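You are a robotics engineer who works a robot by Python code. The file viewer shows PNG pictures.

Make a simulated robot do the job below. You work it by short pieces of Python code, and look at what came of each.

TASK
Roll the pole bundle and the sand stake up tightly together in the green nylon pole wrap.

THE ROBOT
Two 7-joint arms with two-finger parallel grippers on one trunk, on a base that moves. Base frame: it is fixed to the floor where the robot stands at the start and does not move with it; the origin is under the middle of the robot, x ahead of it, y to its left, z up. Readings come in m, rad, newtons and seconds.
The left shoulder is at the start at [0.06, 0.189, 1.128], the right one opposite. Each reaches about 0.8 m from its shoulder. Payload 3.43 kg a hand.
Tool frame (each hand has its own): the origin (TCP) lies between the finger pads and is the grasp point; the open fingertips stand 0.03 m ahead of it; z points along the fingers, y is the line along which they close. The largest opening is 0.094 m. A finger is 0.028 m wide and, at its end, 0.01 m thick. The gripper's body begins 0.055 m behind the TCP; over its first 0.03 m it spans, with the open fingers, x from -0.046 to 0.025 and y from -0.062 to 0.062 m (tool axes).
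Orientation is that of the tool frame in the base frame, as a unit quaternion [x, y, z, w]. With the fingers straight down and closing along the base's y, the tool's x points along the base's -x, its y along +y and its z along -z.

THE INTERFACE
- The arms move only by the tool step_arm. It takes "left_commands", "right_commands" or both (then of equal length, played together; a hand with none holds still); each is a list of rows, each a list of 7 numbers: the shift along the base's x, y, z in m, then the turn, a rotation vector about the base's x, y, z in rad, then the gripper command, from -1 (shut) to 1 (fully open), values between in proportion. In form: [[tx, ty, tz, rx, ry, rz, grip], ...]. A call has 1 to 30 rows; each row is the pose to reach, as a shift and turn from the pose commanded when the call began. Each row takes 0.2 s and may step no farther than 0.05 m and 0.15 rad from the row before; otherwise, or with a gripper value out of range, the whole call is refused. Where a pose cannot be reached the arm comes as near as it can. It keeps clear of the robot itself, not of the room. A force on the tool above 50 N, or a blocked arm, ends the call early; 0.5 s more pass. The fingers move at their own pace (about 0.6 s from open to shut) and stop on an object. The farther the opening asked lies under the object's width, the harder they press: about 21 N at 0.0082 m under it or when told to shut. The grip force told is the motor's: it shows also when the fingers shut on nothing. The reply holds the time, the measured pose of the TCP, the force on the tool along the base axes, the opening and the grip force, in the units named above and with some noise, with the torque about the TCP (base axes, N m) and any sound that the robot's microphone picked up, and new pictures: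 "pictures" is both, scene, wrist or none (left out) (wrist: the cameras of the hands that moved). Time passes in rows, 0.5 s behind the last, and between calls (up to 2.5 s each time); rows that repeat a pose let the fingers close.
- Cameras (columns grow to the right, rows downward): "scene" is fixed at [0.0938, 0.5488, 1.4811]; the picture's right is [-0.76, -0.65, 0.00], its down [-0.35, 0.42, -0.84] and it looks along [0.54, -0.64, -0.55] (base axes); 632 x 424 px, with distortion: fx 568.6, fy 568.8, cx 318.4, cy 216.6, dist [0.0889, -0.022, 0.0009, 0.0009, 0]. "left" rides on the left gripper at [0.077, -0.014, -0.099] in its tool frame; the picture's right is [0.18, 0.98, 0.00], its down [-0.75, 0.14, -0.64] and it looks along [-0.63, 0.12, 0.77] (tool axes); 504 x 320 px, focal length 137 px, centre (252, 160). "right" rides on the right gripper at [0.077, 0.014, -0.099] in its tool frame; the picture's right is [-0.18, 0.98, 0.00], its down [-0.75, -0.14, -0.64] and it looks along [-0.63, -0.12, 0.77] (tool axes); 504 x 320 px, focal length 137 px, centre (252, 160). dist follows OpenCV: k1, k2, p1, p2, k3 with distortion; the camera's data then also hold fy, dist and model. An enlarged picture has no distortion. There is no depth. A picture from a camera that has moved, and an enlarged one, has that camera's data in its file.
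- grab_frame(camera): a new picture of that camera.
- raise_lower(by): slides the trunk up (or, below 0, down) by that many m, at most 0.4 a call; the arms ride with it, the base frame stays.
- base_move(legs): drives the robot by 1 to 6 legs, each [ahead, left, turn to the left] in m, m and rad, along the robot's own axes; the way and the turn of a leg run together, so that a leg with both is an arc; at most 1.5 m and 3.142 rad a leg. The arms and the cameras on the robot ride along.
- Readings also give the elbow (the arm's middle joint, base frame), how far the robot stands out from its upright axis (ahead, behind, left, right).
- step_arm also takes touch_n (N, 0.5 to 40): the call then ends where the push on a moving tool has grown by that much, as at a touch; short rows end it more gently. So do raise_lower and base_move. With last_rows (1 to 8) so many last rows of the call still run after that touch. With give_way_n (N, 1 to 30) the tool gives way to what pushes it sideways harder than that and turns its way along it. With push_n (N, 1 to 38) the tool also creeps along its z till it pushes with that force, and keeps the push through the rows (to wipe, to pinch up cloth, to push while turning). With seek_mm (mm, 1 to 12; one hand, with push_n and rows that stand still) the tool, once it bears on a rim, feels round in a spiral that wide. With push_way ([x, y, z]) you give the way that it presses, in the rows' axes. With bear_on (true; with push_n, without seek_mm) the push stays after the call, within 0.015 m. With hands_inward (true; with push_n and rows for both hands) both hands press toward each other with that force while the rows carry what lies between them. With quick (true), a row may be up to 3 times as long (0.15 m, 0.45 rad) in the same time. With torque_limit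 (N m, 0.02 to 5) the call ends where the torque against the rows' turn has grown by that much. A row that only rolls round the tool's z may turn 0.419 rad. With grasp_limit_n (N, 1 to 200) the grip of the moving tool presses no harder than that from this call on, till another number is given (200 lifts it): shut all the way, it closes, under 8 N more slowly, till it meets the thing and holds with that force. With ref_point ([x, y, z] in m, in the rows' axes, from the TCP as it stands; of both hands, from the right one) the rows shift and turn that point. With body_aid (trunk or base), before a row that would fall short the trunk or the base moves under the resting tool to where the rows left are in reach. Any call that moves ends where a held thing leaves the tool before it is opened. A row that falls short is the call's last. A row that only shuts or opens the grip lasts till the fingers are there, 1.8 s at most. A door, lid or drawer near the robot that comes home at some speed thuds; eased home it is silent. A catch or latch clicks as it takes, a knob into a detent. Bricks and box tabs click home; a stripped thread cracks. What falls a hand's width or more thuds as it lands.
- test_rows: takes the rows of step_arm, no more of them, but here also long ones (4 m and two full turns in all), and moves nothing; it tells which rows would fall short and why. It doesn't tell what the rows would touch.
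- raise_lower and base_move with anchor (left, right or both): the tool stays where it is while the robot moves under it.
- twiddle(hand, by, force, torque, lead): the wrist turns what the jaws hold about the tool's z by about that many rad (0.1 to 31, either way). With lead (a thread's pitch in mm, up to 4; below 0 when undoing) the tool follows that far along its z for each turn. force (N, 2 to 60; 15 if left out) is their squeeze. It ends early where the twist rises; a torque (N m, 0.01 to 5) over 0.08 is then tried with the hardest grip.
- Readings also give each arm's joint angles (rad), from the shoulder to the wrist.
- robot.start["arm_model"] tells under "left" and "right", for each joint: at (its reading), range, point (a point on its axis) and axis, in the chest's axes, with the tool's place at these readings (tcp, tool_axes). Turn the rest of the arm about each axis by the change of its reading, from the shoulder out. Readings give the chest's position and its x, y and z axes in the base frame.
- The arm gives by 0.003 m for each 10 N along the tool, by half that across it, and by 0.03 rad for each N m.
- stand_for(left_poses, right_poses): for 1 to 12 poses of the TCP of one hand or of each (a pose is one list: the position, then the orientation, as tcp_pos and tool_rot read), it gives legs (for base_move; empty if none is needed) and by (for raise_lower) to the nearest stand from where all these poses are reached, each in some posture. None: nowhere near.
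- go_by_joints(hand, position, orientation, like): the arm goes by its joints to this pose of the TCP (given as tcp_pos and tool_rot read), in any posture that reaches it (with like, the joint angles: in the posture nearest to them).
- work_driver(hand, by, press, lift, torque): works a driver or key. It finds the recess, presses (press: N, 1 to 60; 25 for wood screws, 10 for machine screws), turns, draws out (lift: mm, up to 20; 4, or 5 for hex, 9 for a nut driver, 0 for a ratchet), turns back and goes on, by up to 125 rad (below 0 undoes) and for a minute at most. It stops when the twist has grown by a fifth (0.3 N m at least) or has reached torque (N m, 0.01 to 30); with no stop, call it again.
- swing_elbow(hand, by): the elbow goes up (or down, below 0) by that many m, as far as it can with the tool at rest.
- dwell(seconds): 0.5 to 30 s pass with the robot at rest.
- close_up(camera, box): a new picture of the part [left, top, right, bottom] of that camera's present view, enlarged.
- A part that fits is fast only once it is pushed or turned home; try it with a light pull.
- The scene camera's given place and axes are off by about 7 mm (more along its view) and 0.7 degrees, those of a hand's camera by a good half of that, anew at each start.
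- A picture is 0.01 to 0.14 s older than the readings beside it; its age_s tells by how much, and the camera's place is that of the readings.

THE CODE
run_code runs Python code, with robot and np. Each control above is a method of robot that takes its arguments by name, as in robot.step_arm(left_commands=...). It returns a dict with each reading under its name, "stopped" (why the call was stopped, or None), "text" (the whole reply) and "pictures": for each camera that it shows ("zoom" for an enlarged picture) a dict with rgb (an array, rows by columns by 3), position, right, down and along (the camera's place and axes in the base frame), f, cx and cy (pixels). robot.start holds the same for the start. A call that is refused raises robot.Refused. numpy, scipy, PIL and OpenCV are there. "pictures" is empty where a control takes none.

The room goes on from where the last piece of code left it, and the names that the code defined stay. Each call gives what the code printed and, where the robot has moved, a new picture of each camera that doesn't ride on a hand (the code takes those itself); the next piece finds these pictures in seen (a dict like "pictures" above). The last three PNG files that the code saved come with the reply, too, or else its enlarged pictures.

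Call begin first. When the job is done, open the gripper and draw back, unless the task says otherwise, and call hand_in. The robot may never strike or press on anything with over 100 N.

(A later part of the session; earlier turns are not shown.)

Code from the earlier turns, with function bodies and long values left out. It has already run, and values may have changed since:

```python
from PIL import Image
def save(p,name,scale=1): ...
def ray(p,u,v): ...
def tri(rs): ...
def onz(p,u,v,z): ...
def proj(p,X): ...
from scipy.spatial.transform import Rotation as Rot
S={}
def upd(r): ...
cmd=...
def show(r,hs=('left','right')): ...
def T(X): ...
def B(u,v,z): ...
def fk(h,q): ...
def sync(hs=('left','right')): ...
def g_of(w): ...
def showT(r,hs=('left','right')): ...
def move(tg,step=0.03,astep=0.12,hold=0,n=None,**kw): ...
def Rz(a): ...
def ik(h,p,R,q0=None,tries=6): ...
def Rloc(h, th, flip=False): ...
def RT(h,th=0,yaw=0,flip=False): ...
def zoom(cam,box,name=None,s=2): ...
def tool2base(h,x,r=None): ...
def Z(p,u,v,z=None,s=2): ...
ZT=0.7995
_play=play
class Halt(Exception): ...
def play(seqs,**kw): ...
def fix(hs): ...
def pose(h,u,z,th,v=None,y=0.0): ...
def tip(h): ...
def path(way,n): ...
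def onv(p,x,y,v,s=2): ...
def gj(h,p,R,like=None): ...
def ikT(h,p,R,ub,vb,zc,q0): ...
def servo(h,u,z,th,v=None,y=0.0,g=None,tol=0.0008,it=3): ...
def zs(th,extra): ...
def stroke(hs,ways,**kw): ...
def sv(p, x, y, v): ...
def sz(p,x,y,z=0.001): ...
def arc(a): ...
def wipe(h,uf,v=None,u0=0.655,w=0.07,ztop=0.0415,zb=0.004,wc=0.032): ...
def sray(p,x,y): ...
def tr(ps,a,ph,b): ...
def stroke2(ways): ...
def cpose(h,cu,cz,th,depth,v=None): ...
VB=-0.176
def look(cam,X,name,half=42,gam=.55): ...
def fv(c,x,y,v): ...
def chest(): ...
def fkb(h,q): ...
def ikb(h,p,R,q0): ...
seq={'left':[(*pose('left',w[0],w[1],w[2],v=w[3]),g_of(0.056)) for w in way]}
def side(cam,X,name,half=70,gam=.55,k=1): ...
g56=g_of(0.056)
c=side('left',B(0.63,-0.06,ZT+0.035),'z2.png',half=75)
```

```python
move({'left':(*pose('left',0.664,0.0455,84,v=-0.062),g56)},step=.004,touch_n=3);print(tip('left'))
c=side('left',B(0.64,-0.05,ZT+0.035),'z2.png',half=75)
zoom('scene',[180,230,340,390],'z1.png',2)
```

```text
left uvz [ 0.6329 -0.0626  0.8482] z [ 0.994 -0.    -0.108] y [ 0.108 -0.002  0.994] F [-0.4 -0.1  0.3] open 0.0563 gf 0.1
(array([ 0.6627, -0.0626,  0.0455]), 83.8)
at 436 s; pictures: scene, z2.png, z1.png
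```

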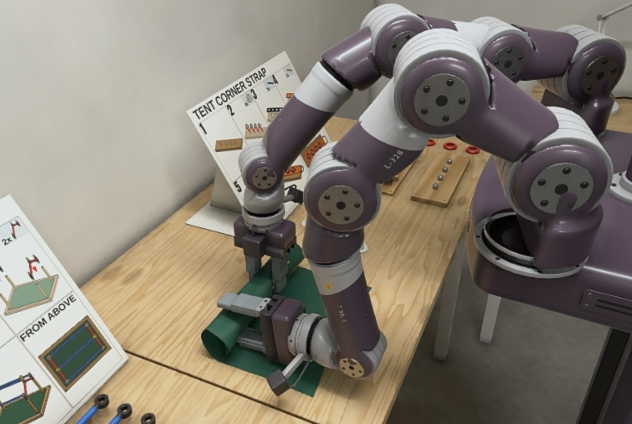

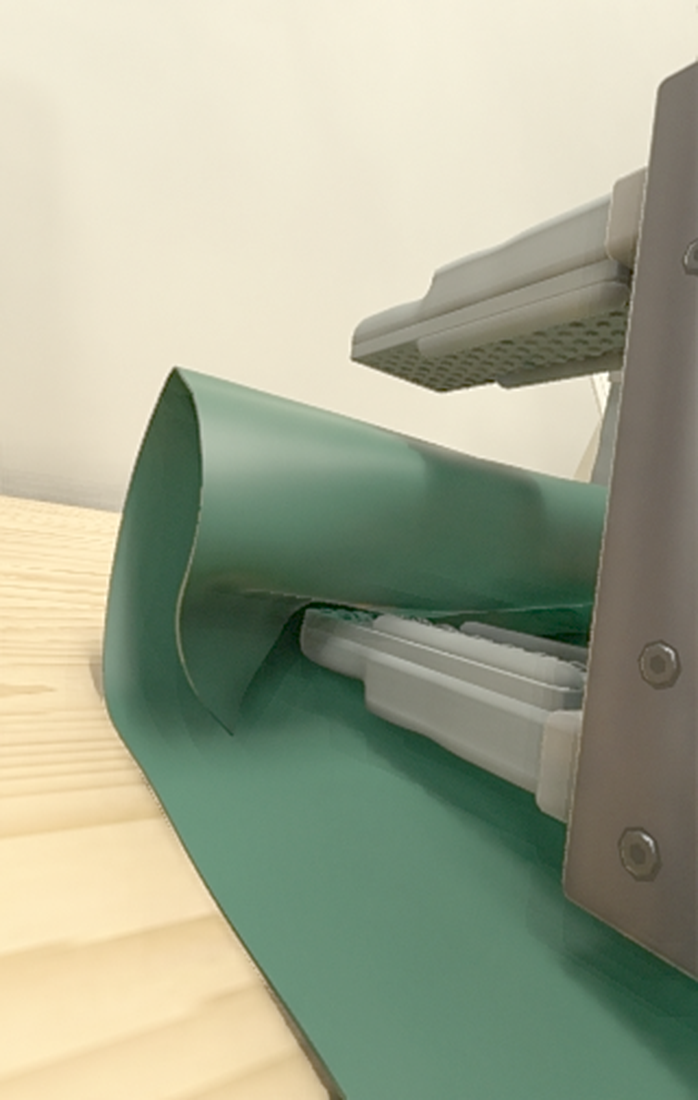

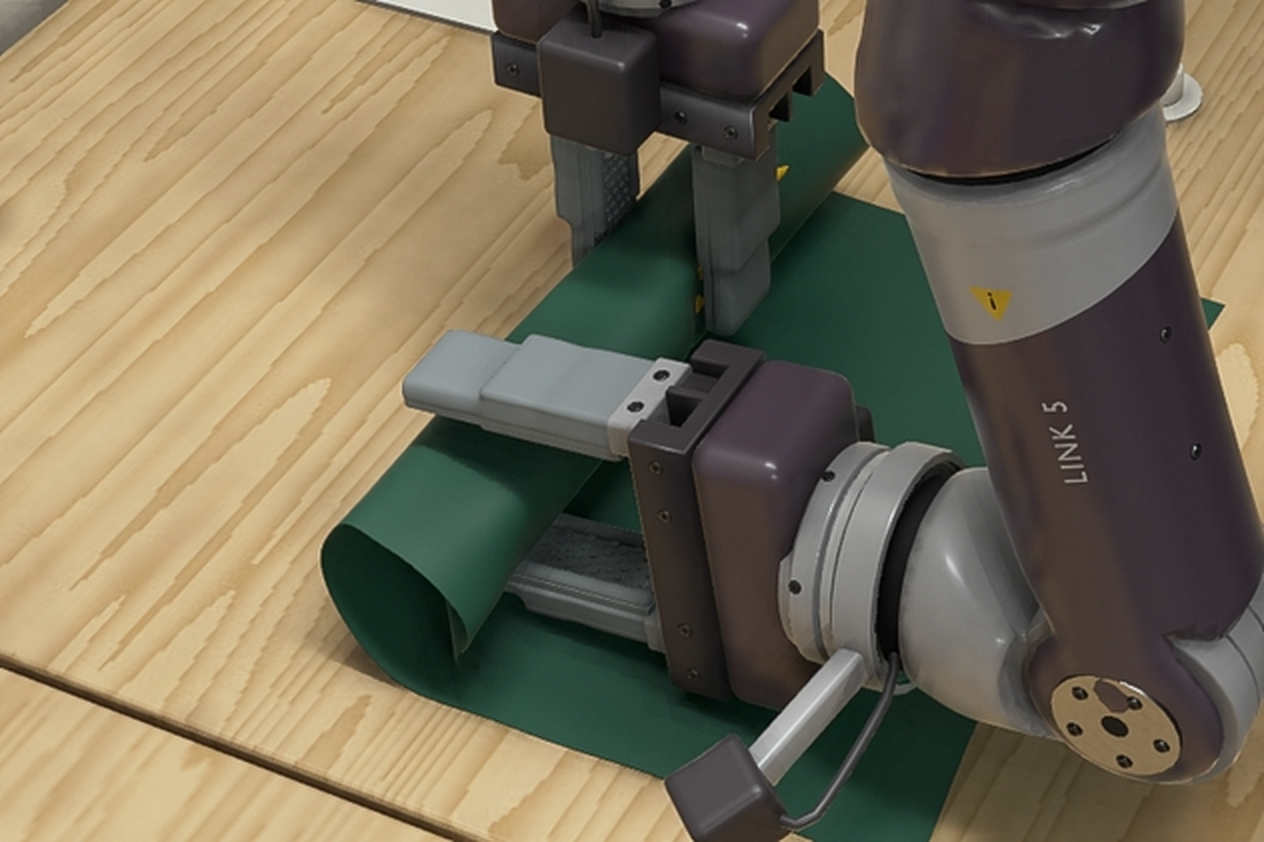

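```python
move({'left':(*pose('left',0.667,0.0455,84,v=-0.028),g56)},step=.004,touch_n=3);print(tip('left'))
c=side('left',B(0.64,-0.04,ZT+0.035),'z2.png',half=60)
zoom('scene',[180,230,340,390],'z1.png',2)
```

```text
left uvz [ 0.6376 -0.0286  0.8479] z [ 0.994 -0.    -0.108] y [ 0.108 -0.002  0.994] F [ 0.8 -0.4 -0.2] open 0.0563 gf 0.0
(array([ 0.6675, -0.0286,  0.0452]), 83.8)
at 439 s; pictures: scene, z2.png, z1.png
```

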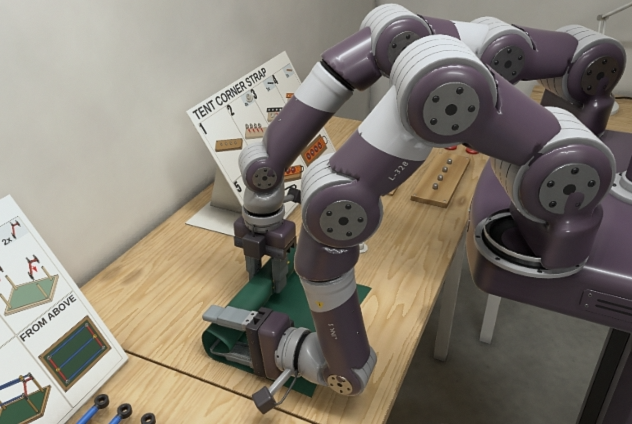

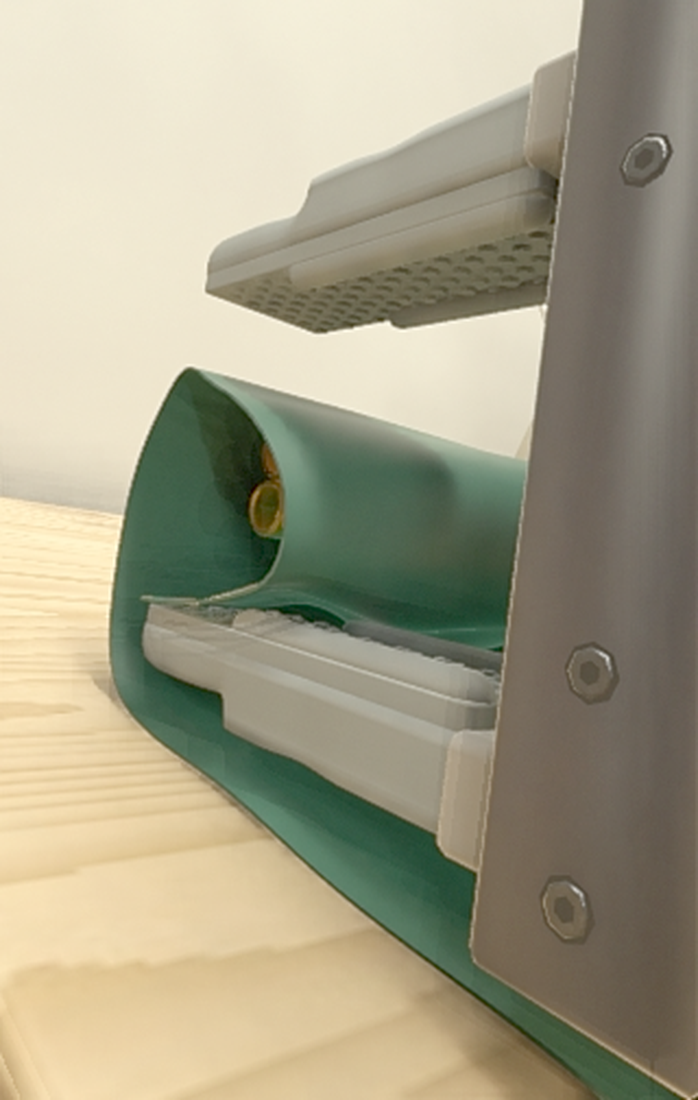

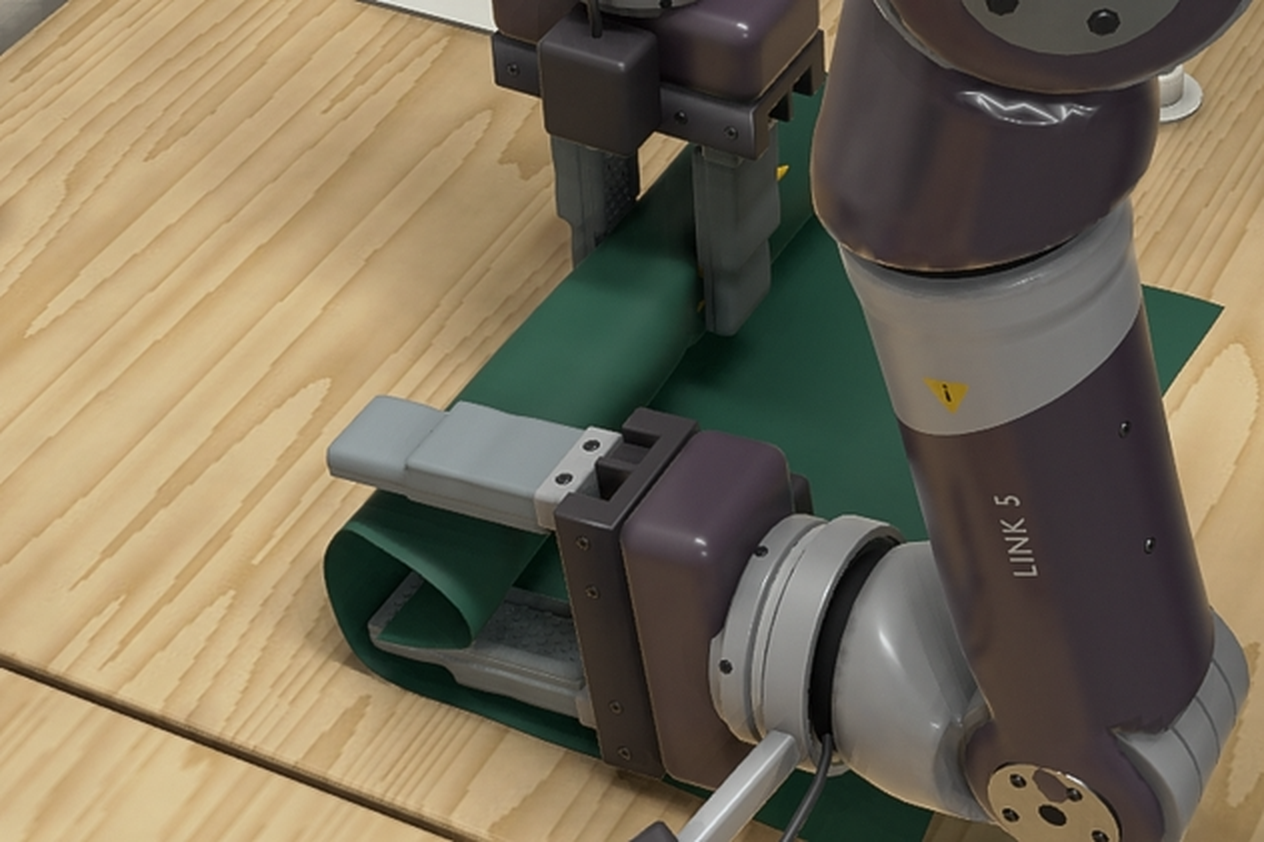

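```python
fix(['right'])
cu,cz=0.6477,0.049
gR=cmd['right']['g']
seq={'right':[(*cpose('right',cu,cz,t,0.019,VB),gR) for t in np.linspace(3,57,19)]}
_play(seq,test=True)
print(gR,tip('right'),S['right_joint angles'])
```

```text
every row is in reach
-1 (array([ 0.6478, -0.1759,  0.0302]), -0.1) [-0.679, 1.377, -0.216, 1.257, -0.002, 0.724, -0.883]
at 439 s; pictures: scene
```

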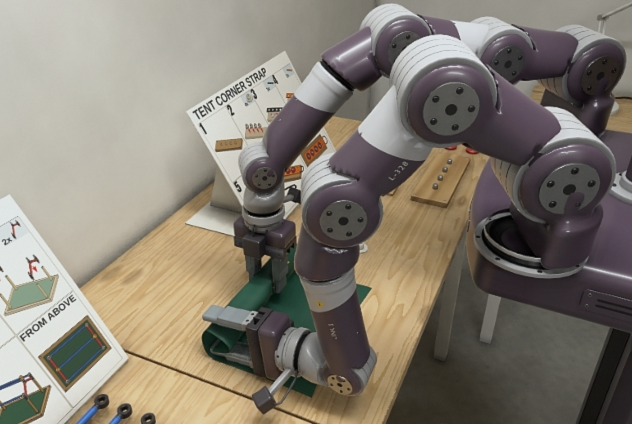

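```python
play({'right':seq['right'][:10]},touch_n=4);print(tip('right'))
c=side('left',B(0.64,-0.04,ZT+0.035),'z1.png',half=50)
if not S['stopped']:
    play({'right':seq['right'][10:]},touch_n=4);print(tip('right'),S['right_joint angles'])
c=side('left',B(0.64,-0.04,ZT+0.035),'z2.png',half=50)
zoom('scene',[180,230,340,390],'z3.png',2)
```

```text
right uvz [ 0.6424 -0.1761  0.8576] z [ 0.499 -0.003 -0.867] y [-0.867 -0.008 -0.499] F [ 0.  -1.8 -1. ] open 0.0392 gf 20.9
(array([ 0.6574, -0.1762,  0.0321]), 29.9)
right uvz [ 0.6396 -0.1755  0.8529] z [ 0.838 -0.    -0.545] y [-0.545 -0.002 -0.838] F [-0.8 -0.4 -1.9] open 0.0392 gf 20.4
(array([ 0.6647, -0.1755,  0.037 ]), 57.0) [-0.97, 1.225, 0.255, 1.468, -2.049, 0.895, 1.365]
at 445 s; pictures: scene, z1.png, z2.png, z3.png
```

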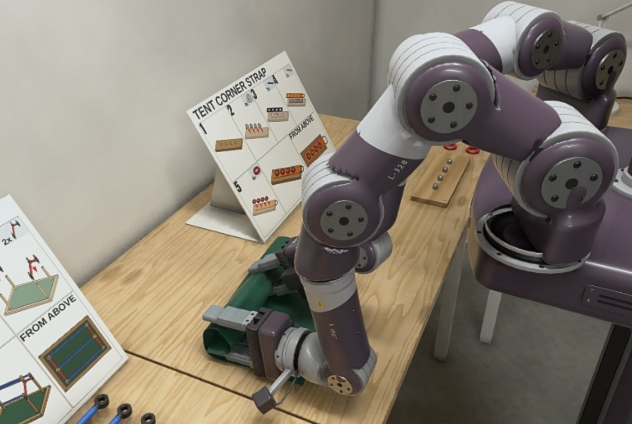

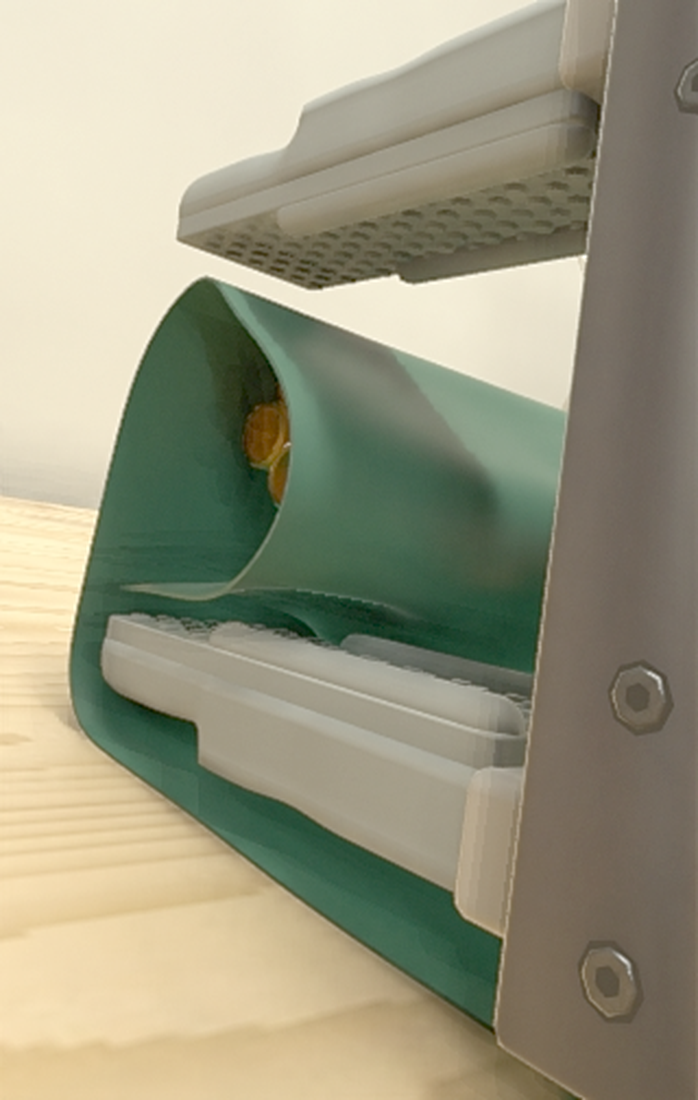

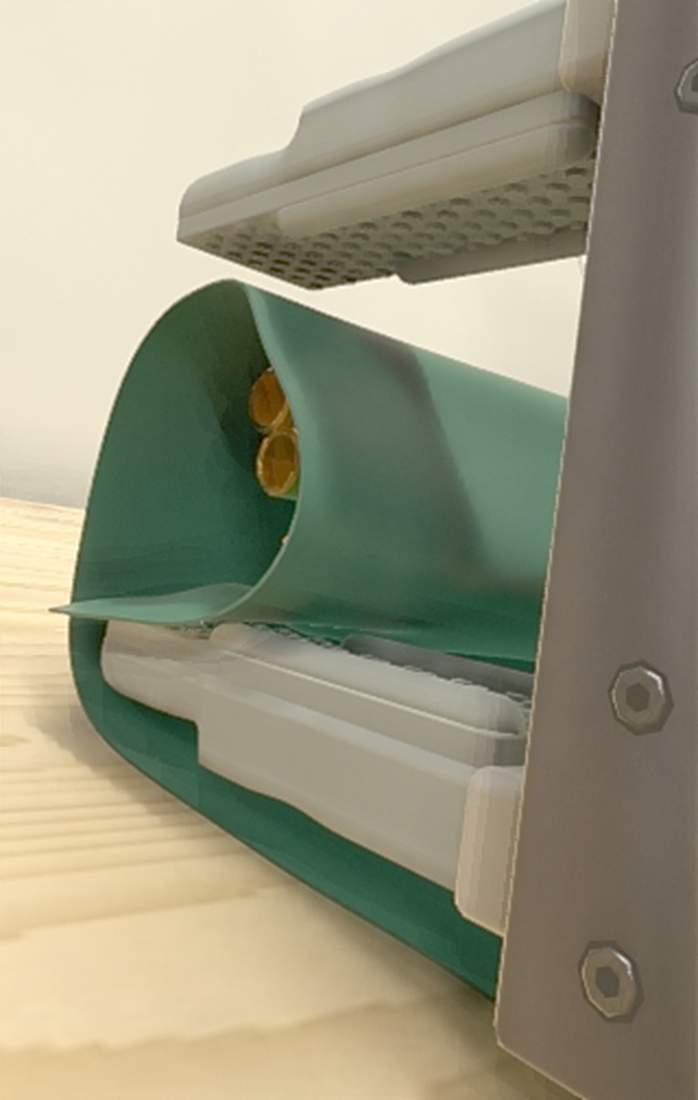

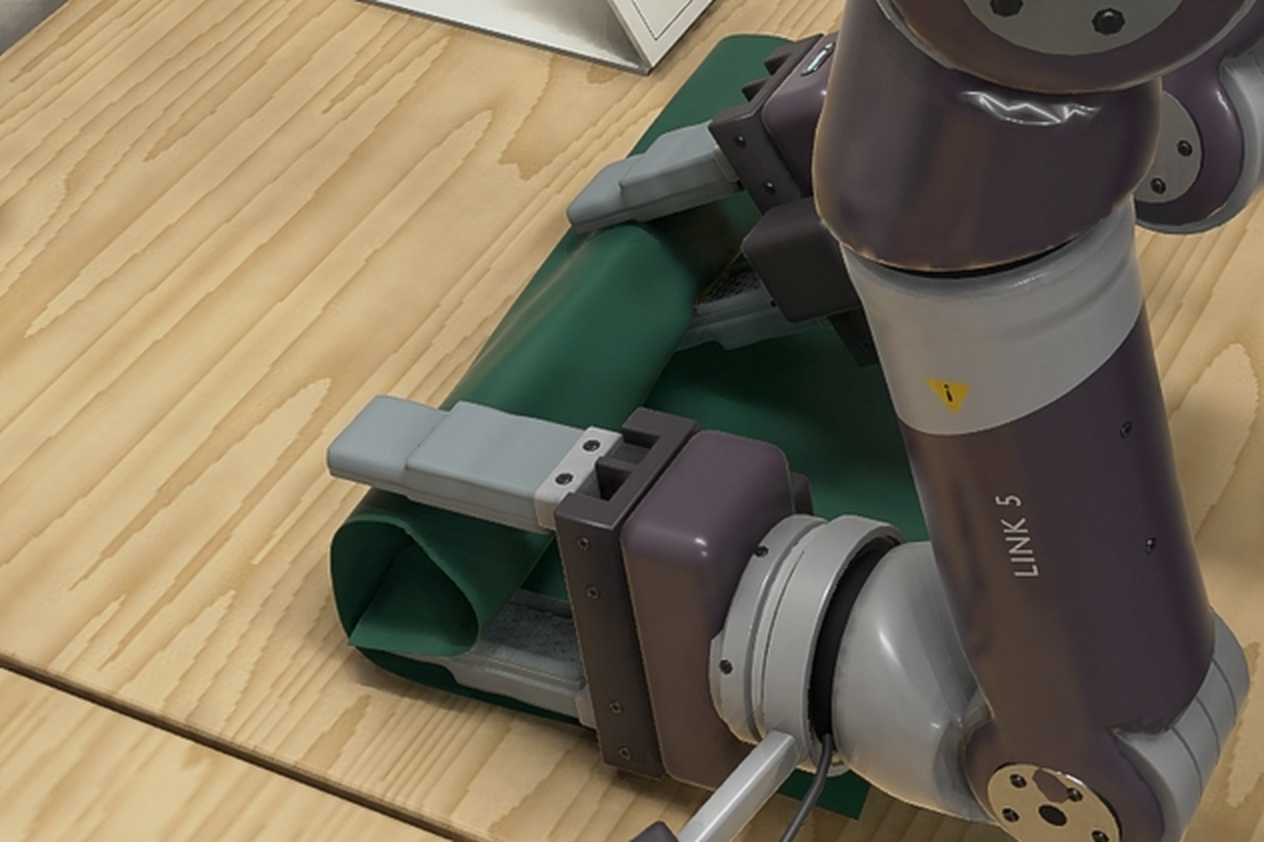

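```python
move({'left':(*pose('left',0.667,0.0455,84,v=-0.022),g56)},step=.004,touch_n=3,quiet=True)
move({'left':(*pose('left',0.666,0.058,84,v=-0.022),g56)},step=.003,touch_n=2);print(tip('left'))
c=side('left',B(0.64,-0.04,ZT+0.04),'z2.png',half=50)
zoom('scene',[180,270,300,390],'z3.png',2)
p=robot.grab_frame(camera='right')['pictures']['right'];save(p,'z1.png',2)
```

```text
left uvz [ 0.6369 -0.022   0.8624] z [ 0.994 -0.    -0.106] y [0.106 0.001 0.994] F [-0.1  0.2  0.1] open 0.0558 gf 0.3
(array([ 0.6667, -0.022 ,  0.0597]), 83.9)
at 448 s; pictures: scene, z2.png, z3.png, z1.png
```

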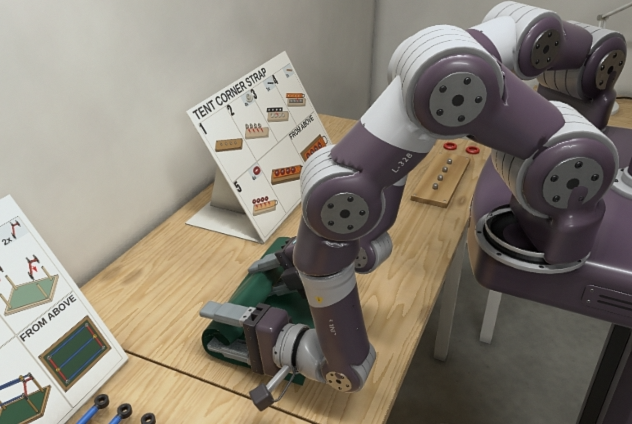

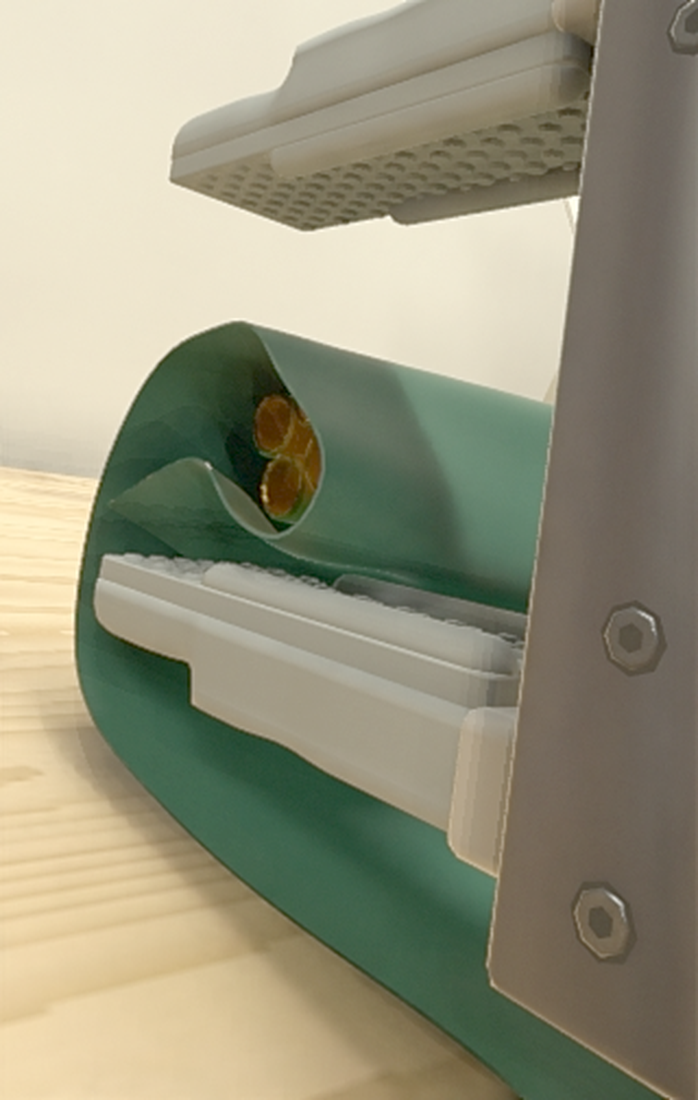

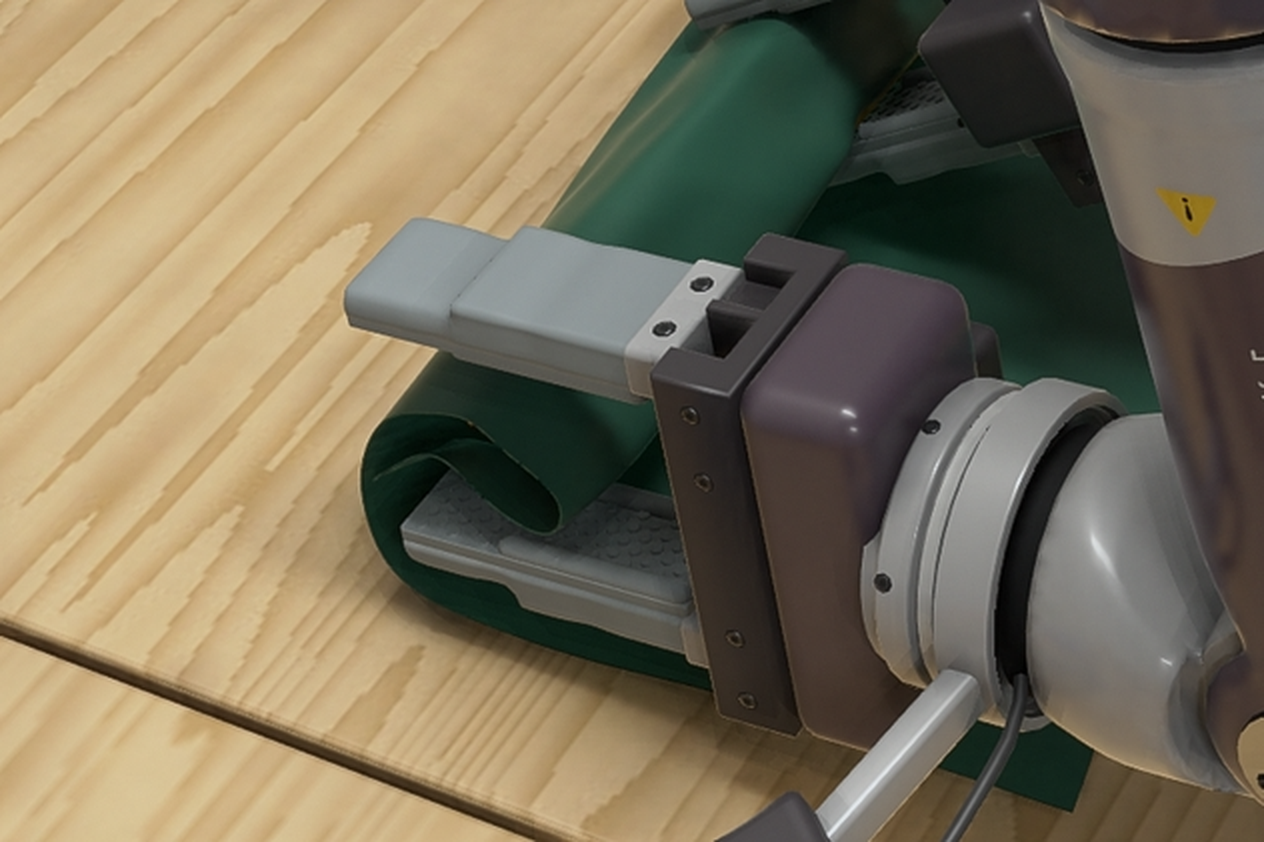

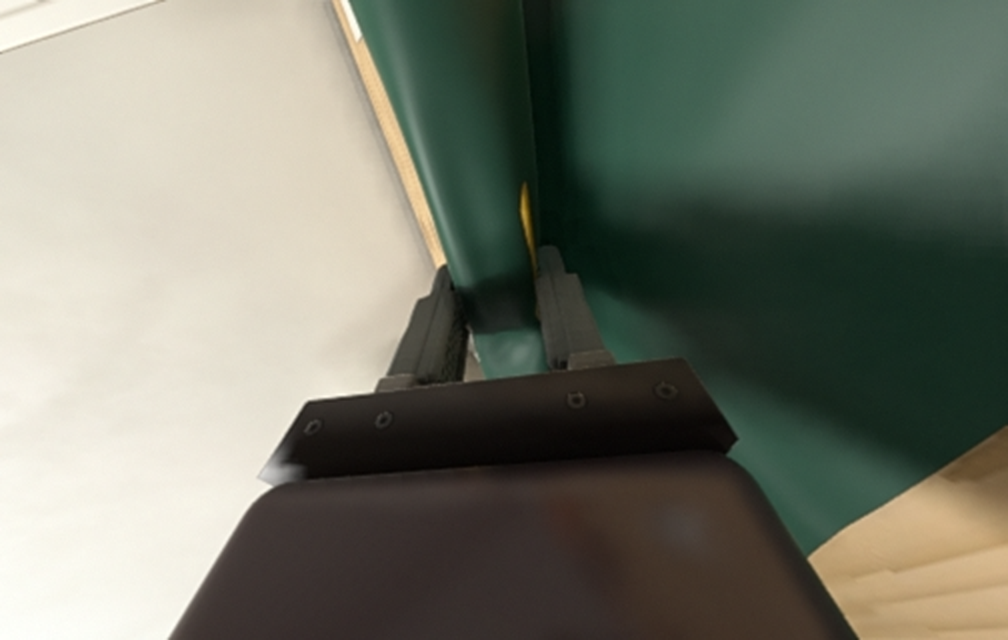

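```python
move({'left':(*pose('left',0.664,0.056,84,v=0.012),g56)},step=.004,touch_n=3,quiet=True)
move({'left':(*pose('left',0.690,0.056,84,v=0.014),g56)},step=.01,touch_n=3,quiet=True);print(tip('left'),S['left_joint angles'])
c=side('left',B(0.65,-0.03,ZT+0.04),'z2.png',half=40)
zoom('scene',[180,270,300,390],'z3.png',2)
```

```text
(array([0.6903, 0.0128, 0.0577]), 83.9) [0.574, 0.995, 1.204, 1.019, -0.572, -1.529, -1.618]
at 451 s; pictures: scene, z2.png, z3.png
```

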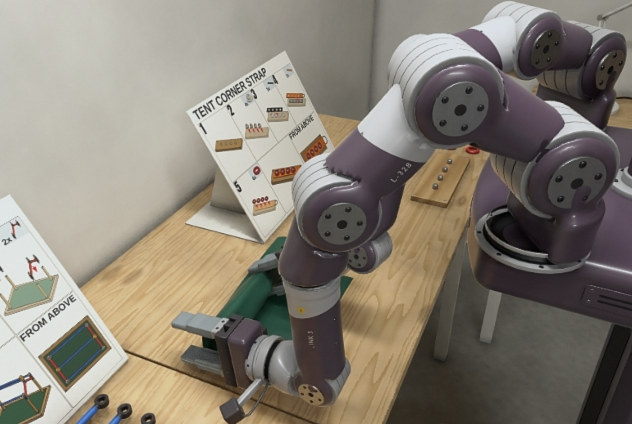

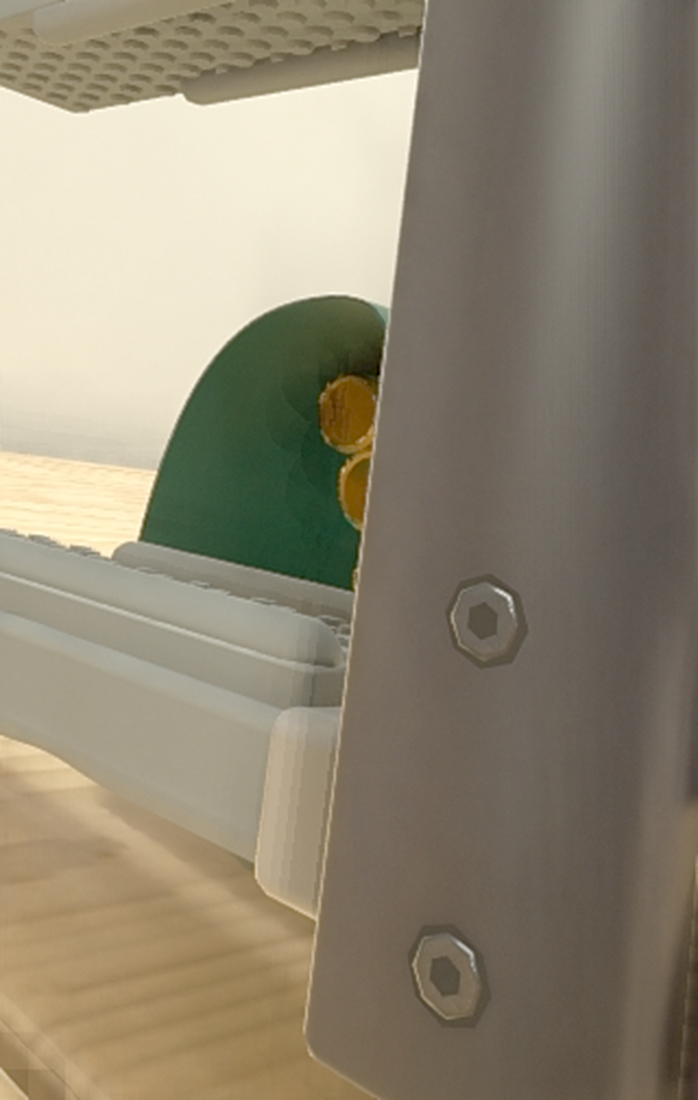

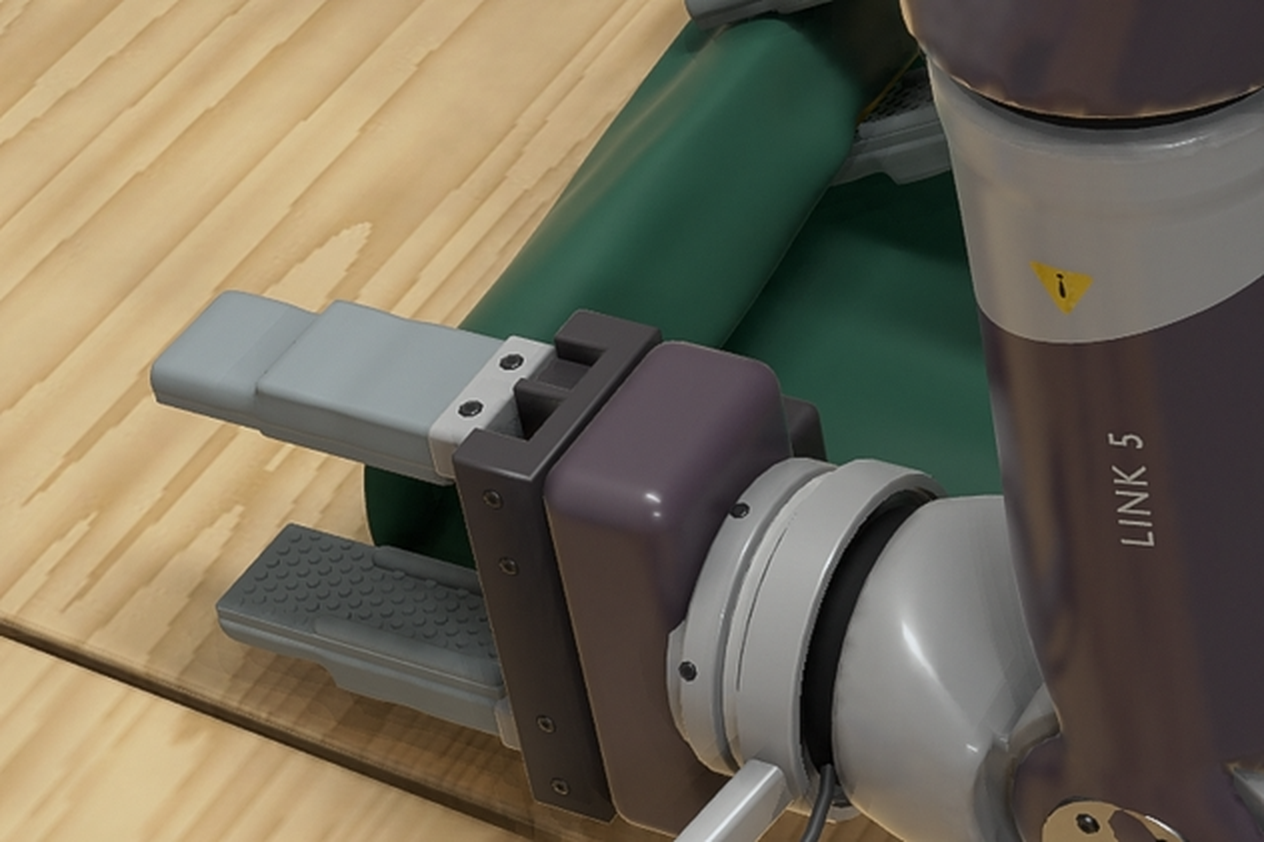

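```python
move({'left':(*pose('left',0.655,0.056,84,v=0.025),g_of(0.07))},step=.01,touch_n=3,quiet=True);print(tip('left'),S['left_joint angles'])
c=side('left',B(0.65,-0.03,ZT+0.04),'z2.png',half=40)
move({'left':(*pose('left',0.62,0.13,70,v=0.025),g_of(0.07))},step=.02,quiet=True);print(tip('left'),S['left_joint angles'])
zoom('scene',[180,270,300,390],'z3.png',2)
```

```text
(array([0.655 , 0.0244, 0.0577]), 83.9) [0.698, 0.974, 1.253, 1.054, -0.693, -1.569, -1.663]
(array([0.6192, 0.0248, 0.1308]), 70.1) [0.759, 0.4, 1.293, 1.574, -0.73, -1.316, -1.662]
at 455 s; pictures: scene, z2.png, z3.png
```

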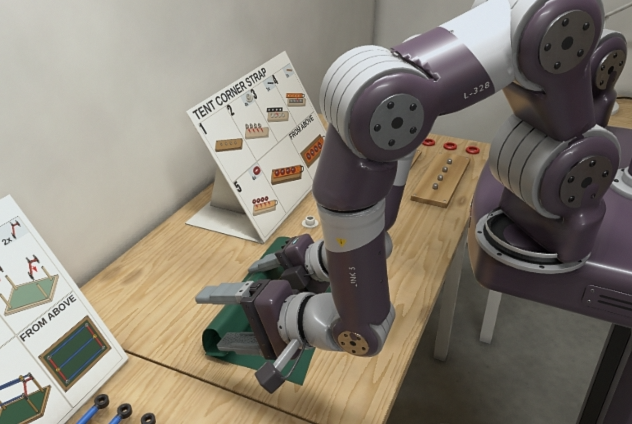

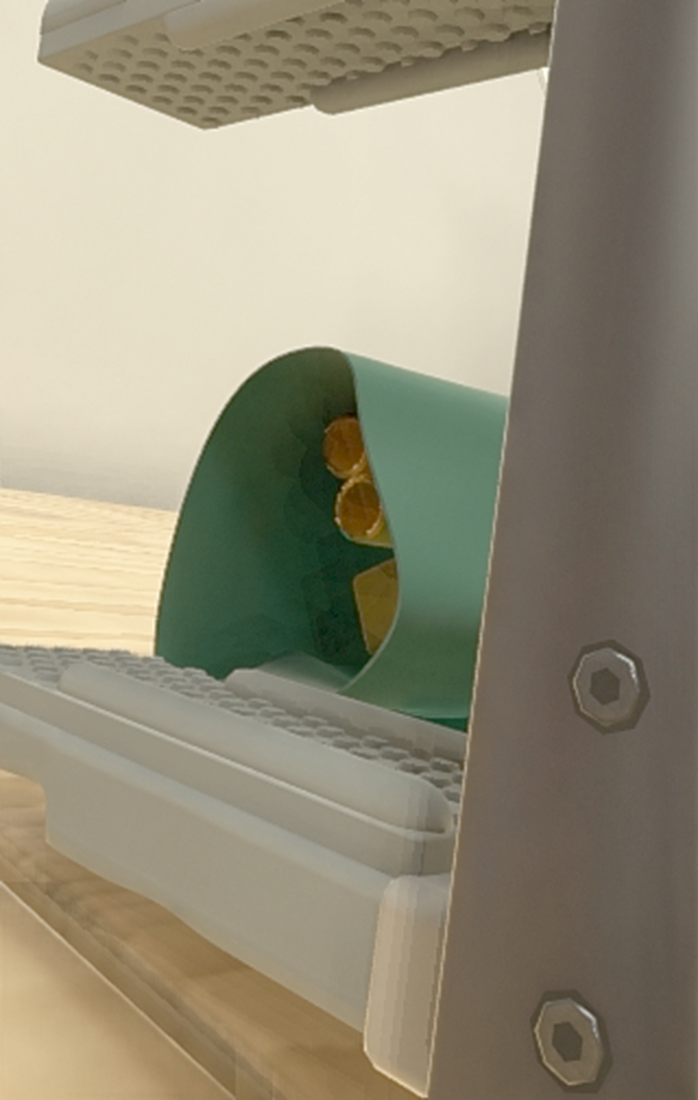

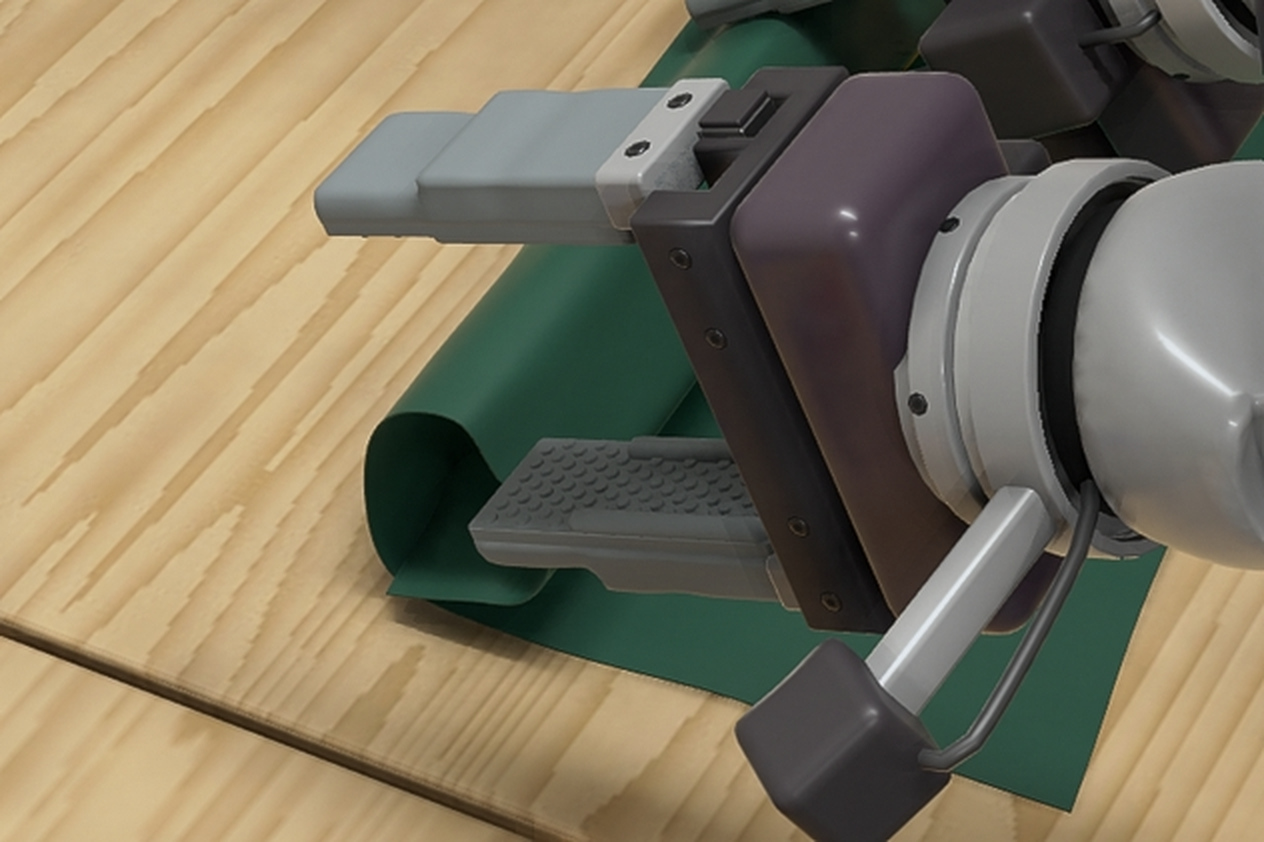

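```python
cu,cz=0.648,0.049
for th in (-25,-20,0,30,60,80):
    e,q=ikb('left',*cpose('left',cu,cz,th,0.024,-0.127),[0.0,0.7,0.3,1.7,0,0.3,-1.57]);print(th,round(e,4),q.round(2))
for th in (-25,-20):
    e,q=ikb('left',*cpose('left',cu,cz,th,-0.07,-0.127),[0.0,0.7,0.3,1.7,0,0.3,-1.57]);print(th,round(e,4),q.round(2))
way=path([[0.62,0.13,70,0.025],[0.66,0.15,35,-0.02],[0.68,0.13,0,-0.06],[0.68,0.12,-20,-0.127]],[6,6,6])
seq={'left':[(*pose('left',w[0],w[1],w[2],v=w[3]),g_of(0.05)) for w in way]}
_play(seq,test=True)
```

```text
-25 0.008 [-0.    1.37 -0.22  1.44 -0.    0.95 -1.57]
-20 0.0 [-0.    1.04  0.43  1.07 -0.    0.94 -1.57]
0 0.0 [-0.    1.12 -0.08  1.81 -0.    0.28 -1.56]
30 0.0002 [-0.01  1.32 -0.44  2.38  0.01 -0.64 -1.57]
60 0.0 [-0.01  1.63 -0.44  2.44  0.01 -1.53 -1.57]
80 0.0 [-0.01  1.5   0.28  1.9   0.01 -1.93 -1.57]
-25 0.0358 [-0.    1.16 -0.22  1.52 -0.    0.95 -1.57]
-20 0.0175 [-0.    1.14 -0.22  1.54 -0.    0.95 -1.57]
left hand would fall short: row 9, 10, 11, 12, 13, 14, 15, 16, 17, 18 (row 9: the arm can't take that pose from this posture; short by 0.003 m and 0.035 rad; no clear posture reaches the last pose from here; it does with the base 0.1 m ahead and 0.0 to the left; it does with the tool turned by [0.209, -0.14, -0.07] rad about the base axes; with body_aid the robot looks for a place from which the rows are in reach)
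at 455 s; pictures: scene
```

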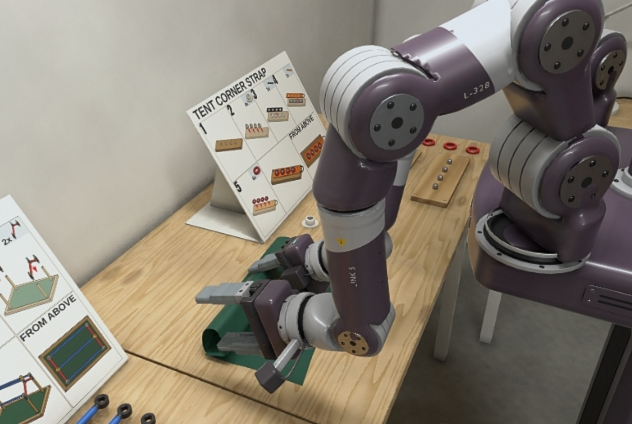

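```python
print(S['stands out'],S['trunk travel left (down, up)'],S['robot x, y, heading'])
def ik2(h,p,R,q0,du=0,dz=0):
    c0,CA=chest();c0=c0+B(du,0,dz)-B(0,0,0)
    return ik(h,CA@(p-c0),Rot.from_matrix(CA@R.as_matrix()),q0=q0,tries=2)
cu,cz=0.648,0.042
for du in (0,0.02,0.04):
  for dz in (0,0.04,0.08):
    out=[]
    for h,th,d,v,q0 in [('left',-20,-0.035,-0.127,[0,1.1,0,1.5,0,.8,-1.57]),('left',-20,0.024,-0.127,[0,1.1,0,1.5,0,.8,-1.57]),('left',-30,0.024,-0.127,[0,1.1,0,1.5,0,.8,-1.57]),('left',80,0.024,-0.127,[0,1.5,.3,1.9,0,-1.9,-1.57]),
        ('right',-10,-0.035,VB,[-.68,1.38,-.2,1.25,0,.72,-.88]),('right',-10,0.02,VB,[-.68,1.38,-.2,1.25,0,.72,-.88]),('right',57,0.02,VB,[-.97,1.2,.25,1.47,-2.05,.9,1.36])]:
        e,q=ik2(h,*cpose(h,cu,cz,th,d,v),q0,du,dz);out.append(round(e,4))
    print(du,dz,out)
```

```text
[0.499, 0.253, 0.443, 0.278] [-0.763, 0.227] [0.2584, -0.2565, 0.268]
0 0 [np.float64(0.0061), np.float64(0.0), np.float64(0.0233), np.float64(0.0024), np.float64(0.0125), np.float64(0.0055), np.float64(0.0)]
0 0.04 [np.float64(0.0015), np.float64(0.0), np.float64(0.0212), np.float64(0.0008), np.float64(0.0097), np.float64(0.0055), np.float64(0.0)]
0 0.08 [np.float64(0.0), np.float64(0.0), np.float64(0.0212), np.float64(0.0), np.float64(0.009), np.float64(0.0081), np.float64(0.0)]
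0.02 0 [np.float64(0.0), np.float64(0.0), np.float64(0.0147), np.float64(0.0), np.float64(0.0052), np.float64(0.0), np.float64(0.0)]
0.02 0.04 [np.float64(0.0), np.float64(0.0), np.float64(0.0124), np.float64(0.0005), np.float64(0.0021), np.float64(0.0), np.float64(0.0)]
0.02 0.08 [np.float64(0.0), np.float64(0.0), np.float64(0.0122), np.float64(0.0001), np.float64(0.0011), np.float64(0.0), np.float64(0.0)]
0.04 0 [np.float64(0.0), np.float64(0.0), np.float64(0.0061), np.float64(0.0), np.float64(0.0), np.float64(0.0), np.float64(0.0)]
0.04 0.04 [np.float64(0.0005), np.float64(0.0), np.float64(0.0037), np.float64(0.0), np.float64(0.0), np.float64(0.0), np.float64(0.0007)]
0.04 0.08 [np.float64(0.0), np.float64(0.0), np.float64(0.0034), np.float64(0.0), np.float64(0.0), np.float64(0.0), np.float64(0.0)]
at 455 s; pictures: none, as the robot has not moved
```

```python
r=upd(robot.base_move(legs=[[0.038,0,0]],anchor='right'));print(r['stopped'],r['robot x, y, heading'],T(r['chest position']))
fix(['left','right']);print(tip('left'),tip('right'),S['right_joint angles'],S['left_joint angles'])
t0=tip('left')
way=path([[t0[0][0],t0[0][2],70,0.025],[0.66,0.15,35,-0.02],[0.675,0.12,0,-0.06],[0.668,0.10,-20,-0.07],[0.668,0.10,-20,-0.127]],[6,6,4,3])
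seq={'left':[(*pose('left',w[0],w[1],w[2],v=w[3]),g_of(0.05)) for w in way]}
_play(seq,test=True)
```

```text
None [0.2948, -0.2489, 0.269] [ 0.2203 -0.3138  1.1901]
(array([0.6572, 0.025 , 0.1297]), 70.2) (array([ 0.6641, -0.1759,  0.0379]), 56.8) [-1.052, 1.182, 0.302, 1.532, -2.009, 0.935, 1.431] [0.761, 0.403, 1.292, 1.571, -0.733, -1.318, -1.662]
left hand would fall short: row 10, 11, 12, 13, 14, 15, 16, 17, 18, 19 (row 10: the arm can't take that pose from this posture; short by 0.007 m and 0.07 rad; no clear posture reaches the last pose from here; it does with the base 0.1 m ahead and 0.0 to the left; it does with the tool turned by [0.07, -0.244, 0.0] rad about the base axes; with body_aid the robot looks for a place from which the rows are in reach)
at 457 s; pictures: scene
```

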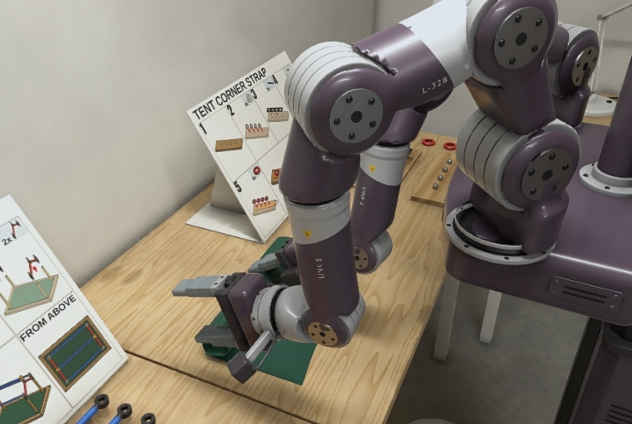

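```python
r=upd(robot.raise_lower(by=0.035,anchor='right'));print(r['stopped'],T(r['chest position']))
fix(['left','right']);print(tip('left'),tip('right'))
q0=np.array(S['left_joint angles'])
e,q1=ikb('left',*pose('left',0.65,0.14,-10,v=-0.06),[0.1,1.0,-0.1,1.8,0.2,0.6,-1.7]);print(e,q1.round(2))
for s in np.linspace(0,1,6):
    p,R,pts=fkb('left',q0+(q1-q0)*s);print(T(p).round(3),T(R[:,2]).round(2),T(pts[5]).round(3))
for th,d in((-20,-0.05),(-20,0.024),(-25,0.024)):
    e,q=ikb('left',*cpose('left',0.648,0.044,th,d,-0.127),[0.0,1.1,0,1.5,0,0.8,-1.57]);print(th,round(e,4),q.round(2))
```

```text
None [ 0.22   -0.3136  1.2169]
(array([0.6577, 0.0251, 0.1646]), 70.1) (array([ 0.6639, -0.1762,  0.0378]), 56.8)
5.814655007784272e-09 [ 0.16  0.91 -0.09  1.85 -0.05  0.64 -1.69]
[0.628 0.025 0.974] [ 0.94  0.   -0.34] [0.435 0.024 1.043]
[0.657 0.042 0.94 ] [ 0.8   0.03 -0.61] [0.494 0.036 1.065]
[0.674 0.047 0.924] [ 0.59  0.08 -0.8 ] [0.553 0.032 1.089]
[0.678 0.033 0.924] [ 0.35  0.1  -0.93] [0.607 0.013 1.115]
[ 0.672 -0.004  0.939] [ 0.09  0.07 -0.99] [ 0.654 -0.018  1.143]
[ 0.655 -0.06   0.969] [-0.17  0.   -0.98] [ 0.691 -0.06   1.171]
-20 0.0 [-0.01  1.03  0.17  1.39 -0.    0.9  -1.57]
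-20 0.0001 [-0.01  1.22  0.07  1.48 -0.    0.72 -1.57]
-25 0.0 [-0.01  1.37 -0.12  1.48  0.    0.86 -1.57]
at 459 s; pictures: scene
```

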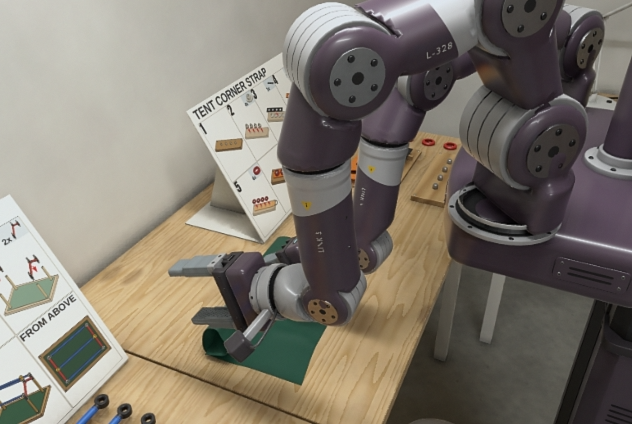

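```python
gj('left',*pose('left',0.65,0.14,-10,v=-0.06),like=[float(x) for x in q1])
move({'left':(*pose('left',0.66,0.10,-15,v=0.0),g_of(0.07))})
print(S['left_joint angles'])
c=look('left',B(0.655,-0.04,ZT+0.035),'z2.png',half=60)
zoom('scene',[180,230,340,390],'z1.png',2)
```

```text
None [0.155, 0.74, 0.367, 1.58, -0.049, 0.628, -1.688]
left uvz [ 0.6537 -0.0593  0.9685] z [-0.173  0.001 -0.985] y [ 0.985 -0.003 -0.173] F [-0.4  0.3 -0.1] open 0.07 gf 0.1
left uvz [0.6705 0.0007 0.9275] z [-0.264 -0.007 -0.964] y [ 0.964  0.001 -0.264] F [ 0.3 -0.4 -0.3] open 0.07 gf 0.2
[0.274, 0.977, 0.297, 1.337, -0.094, 0.787, -1.768]
at 462 s; pictures: scene, z2.png, z1.png
```

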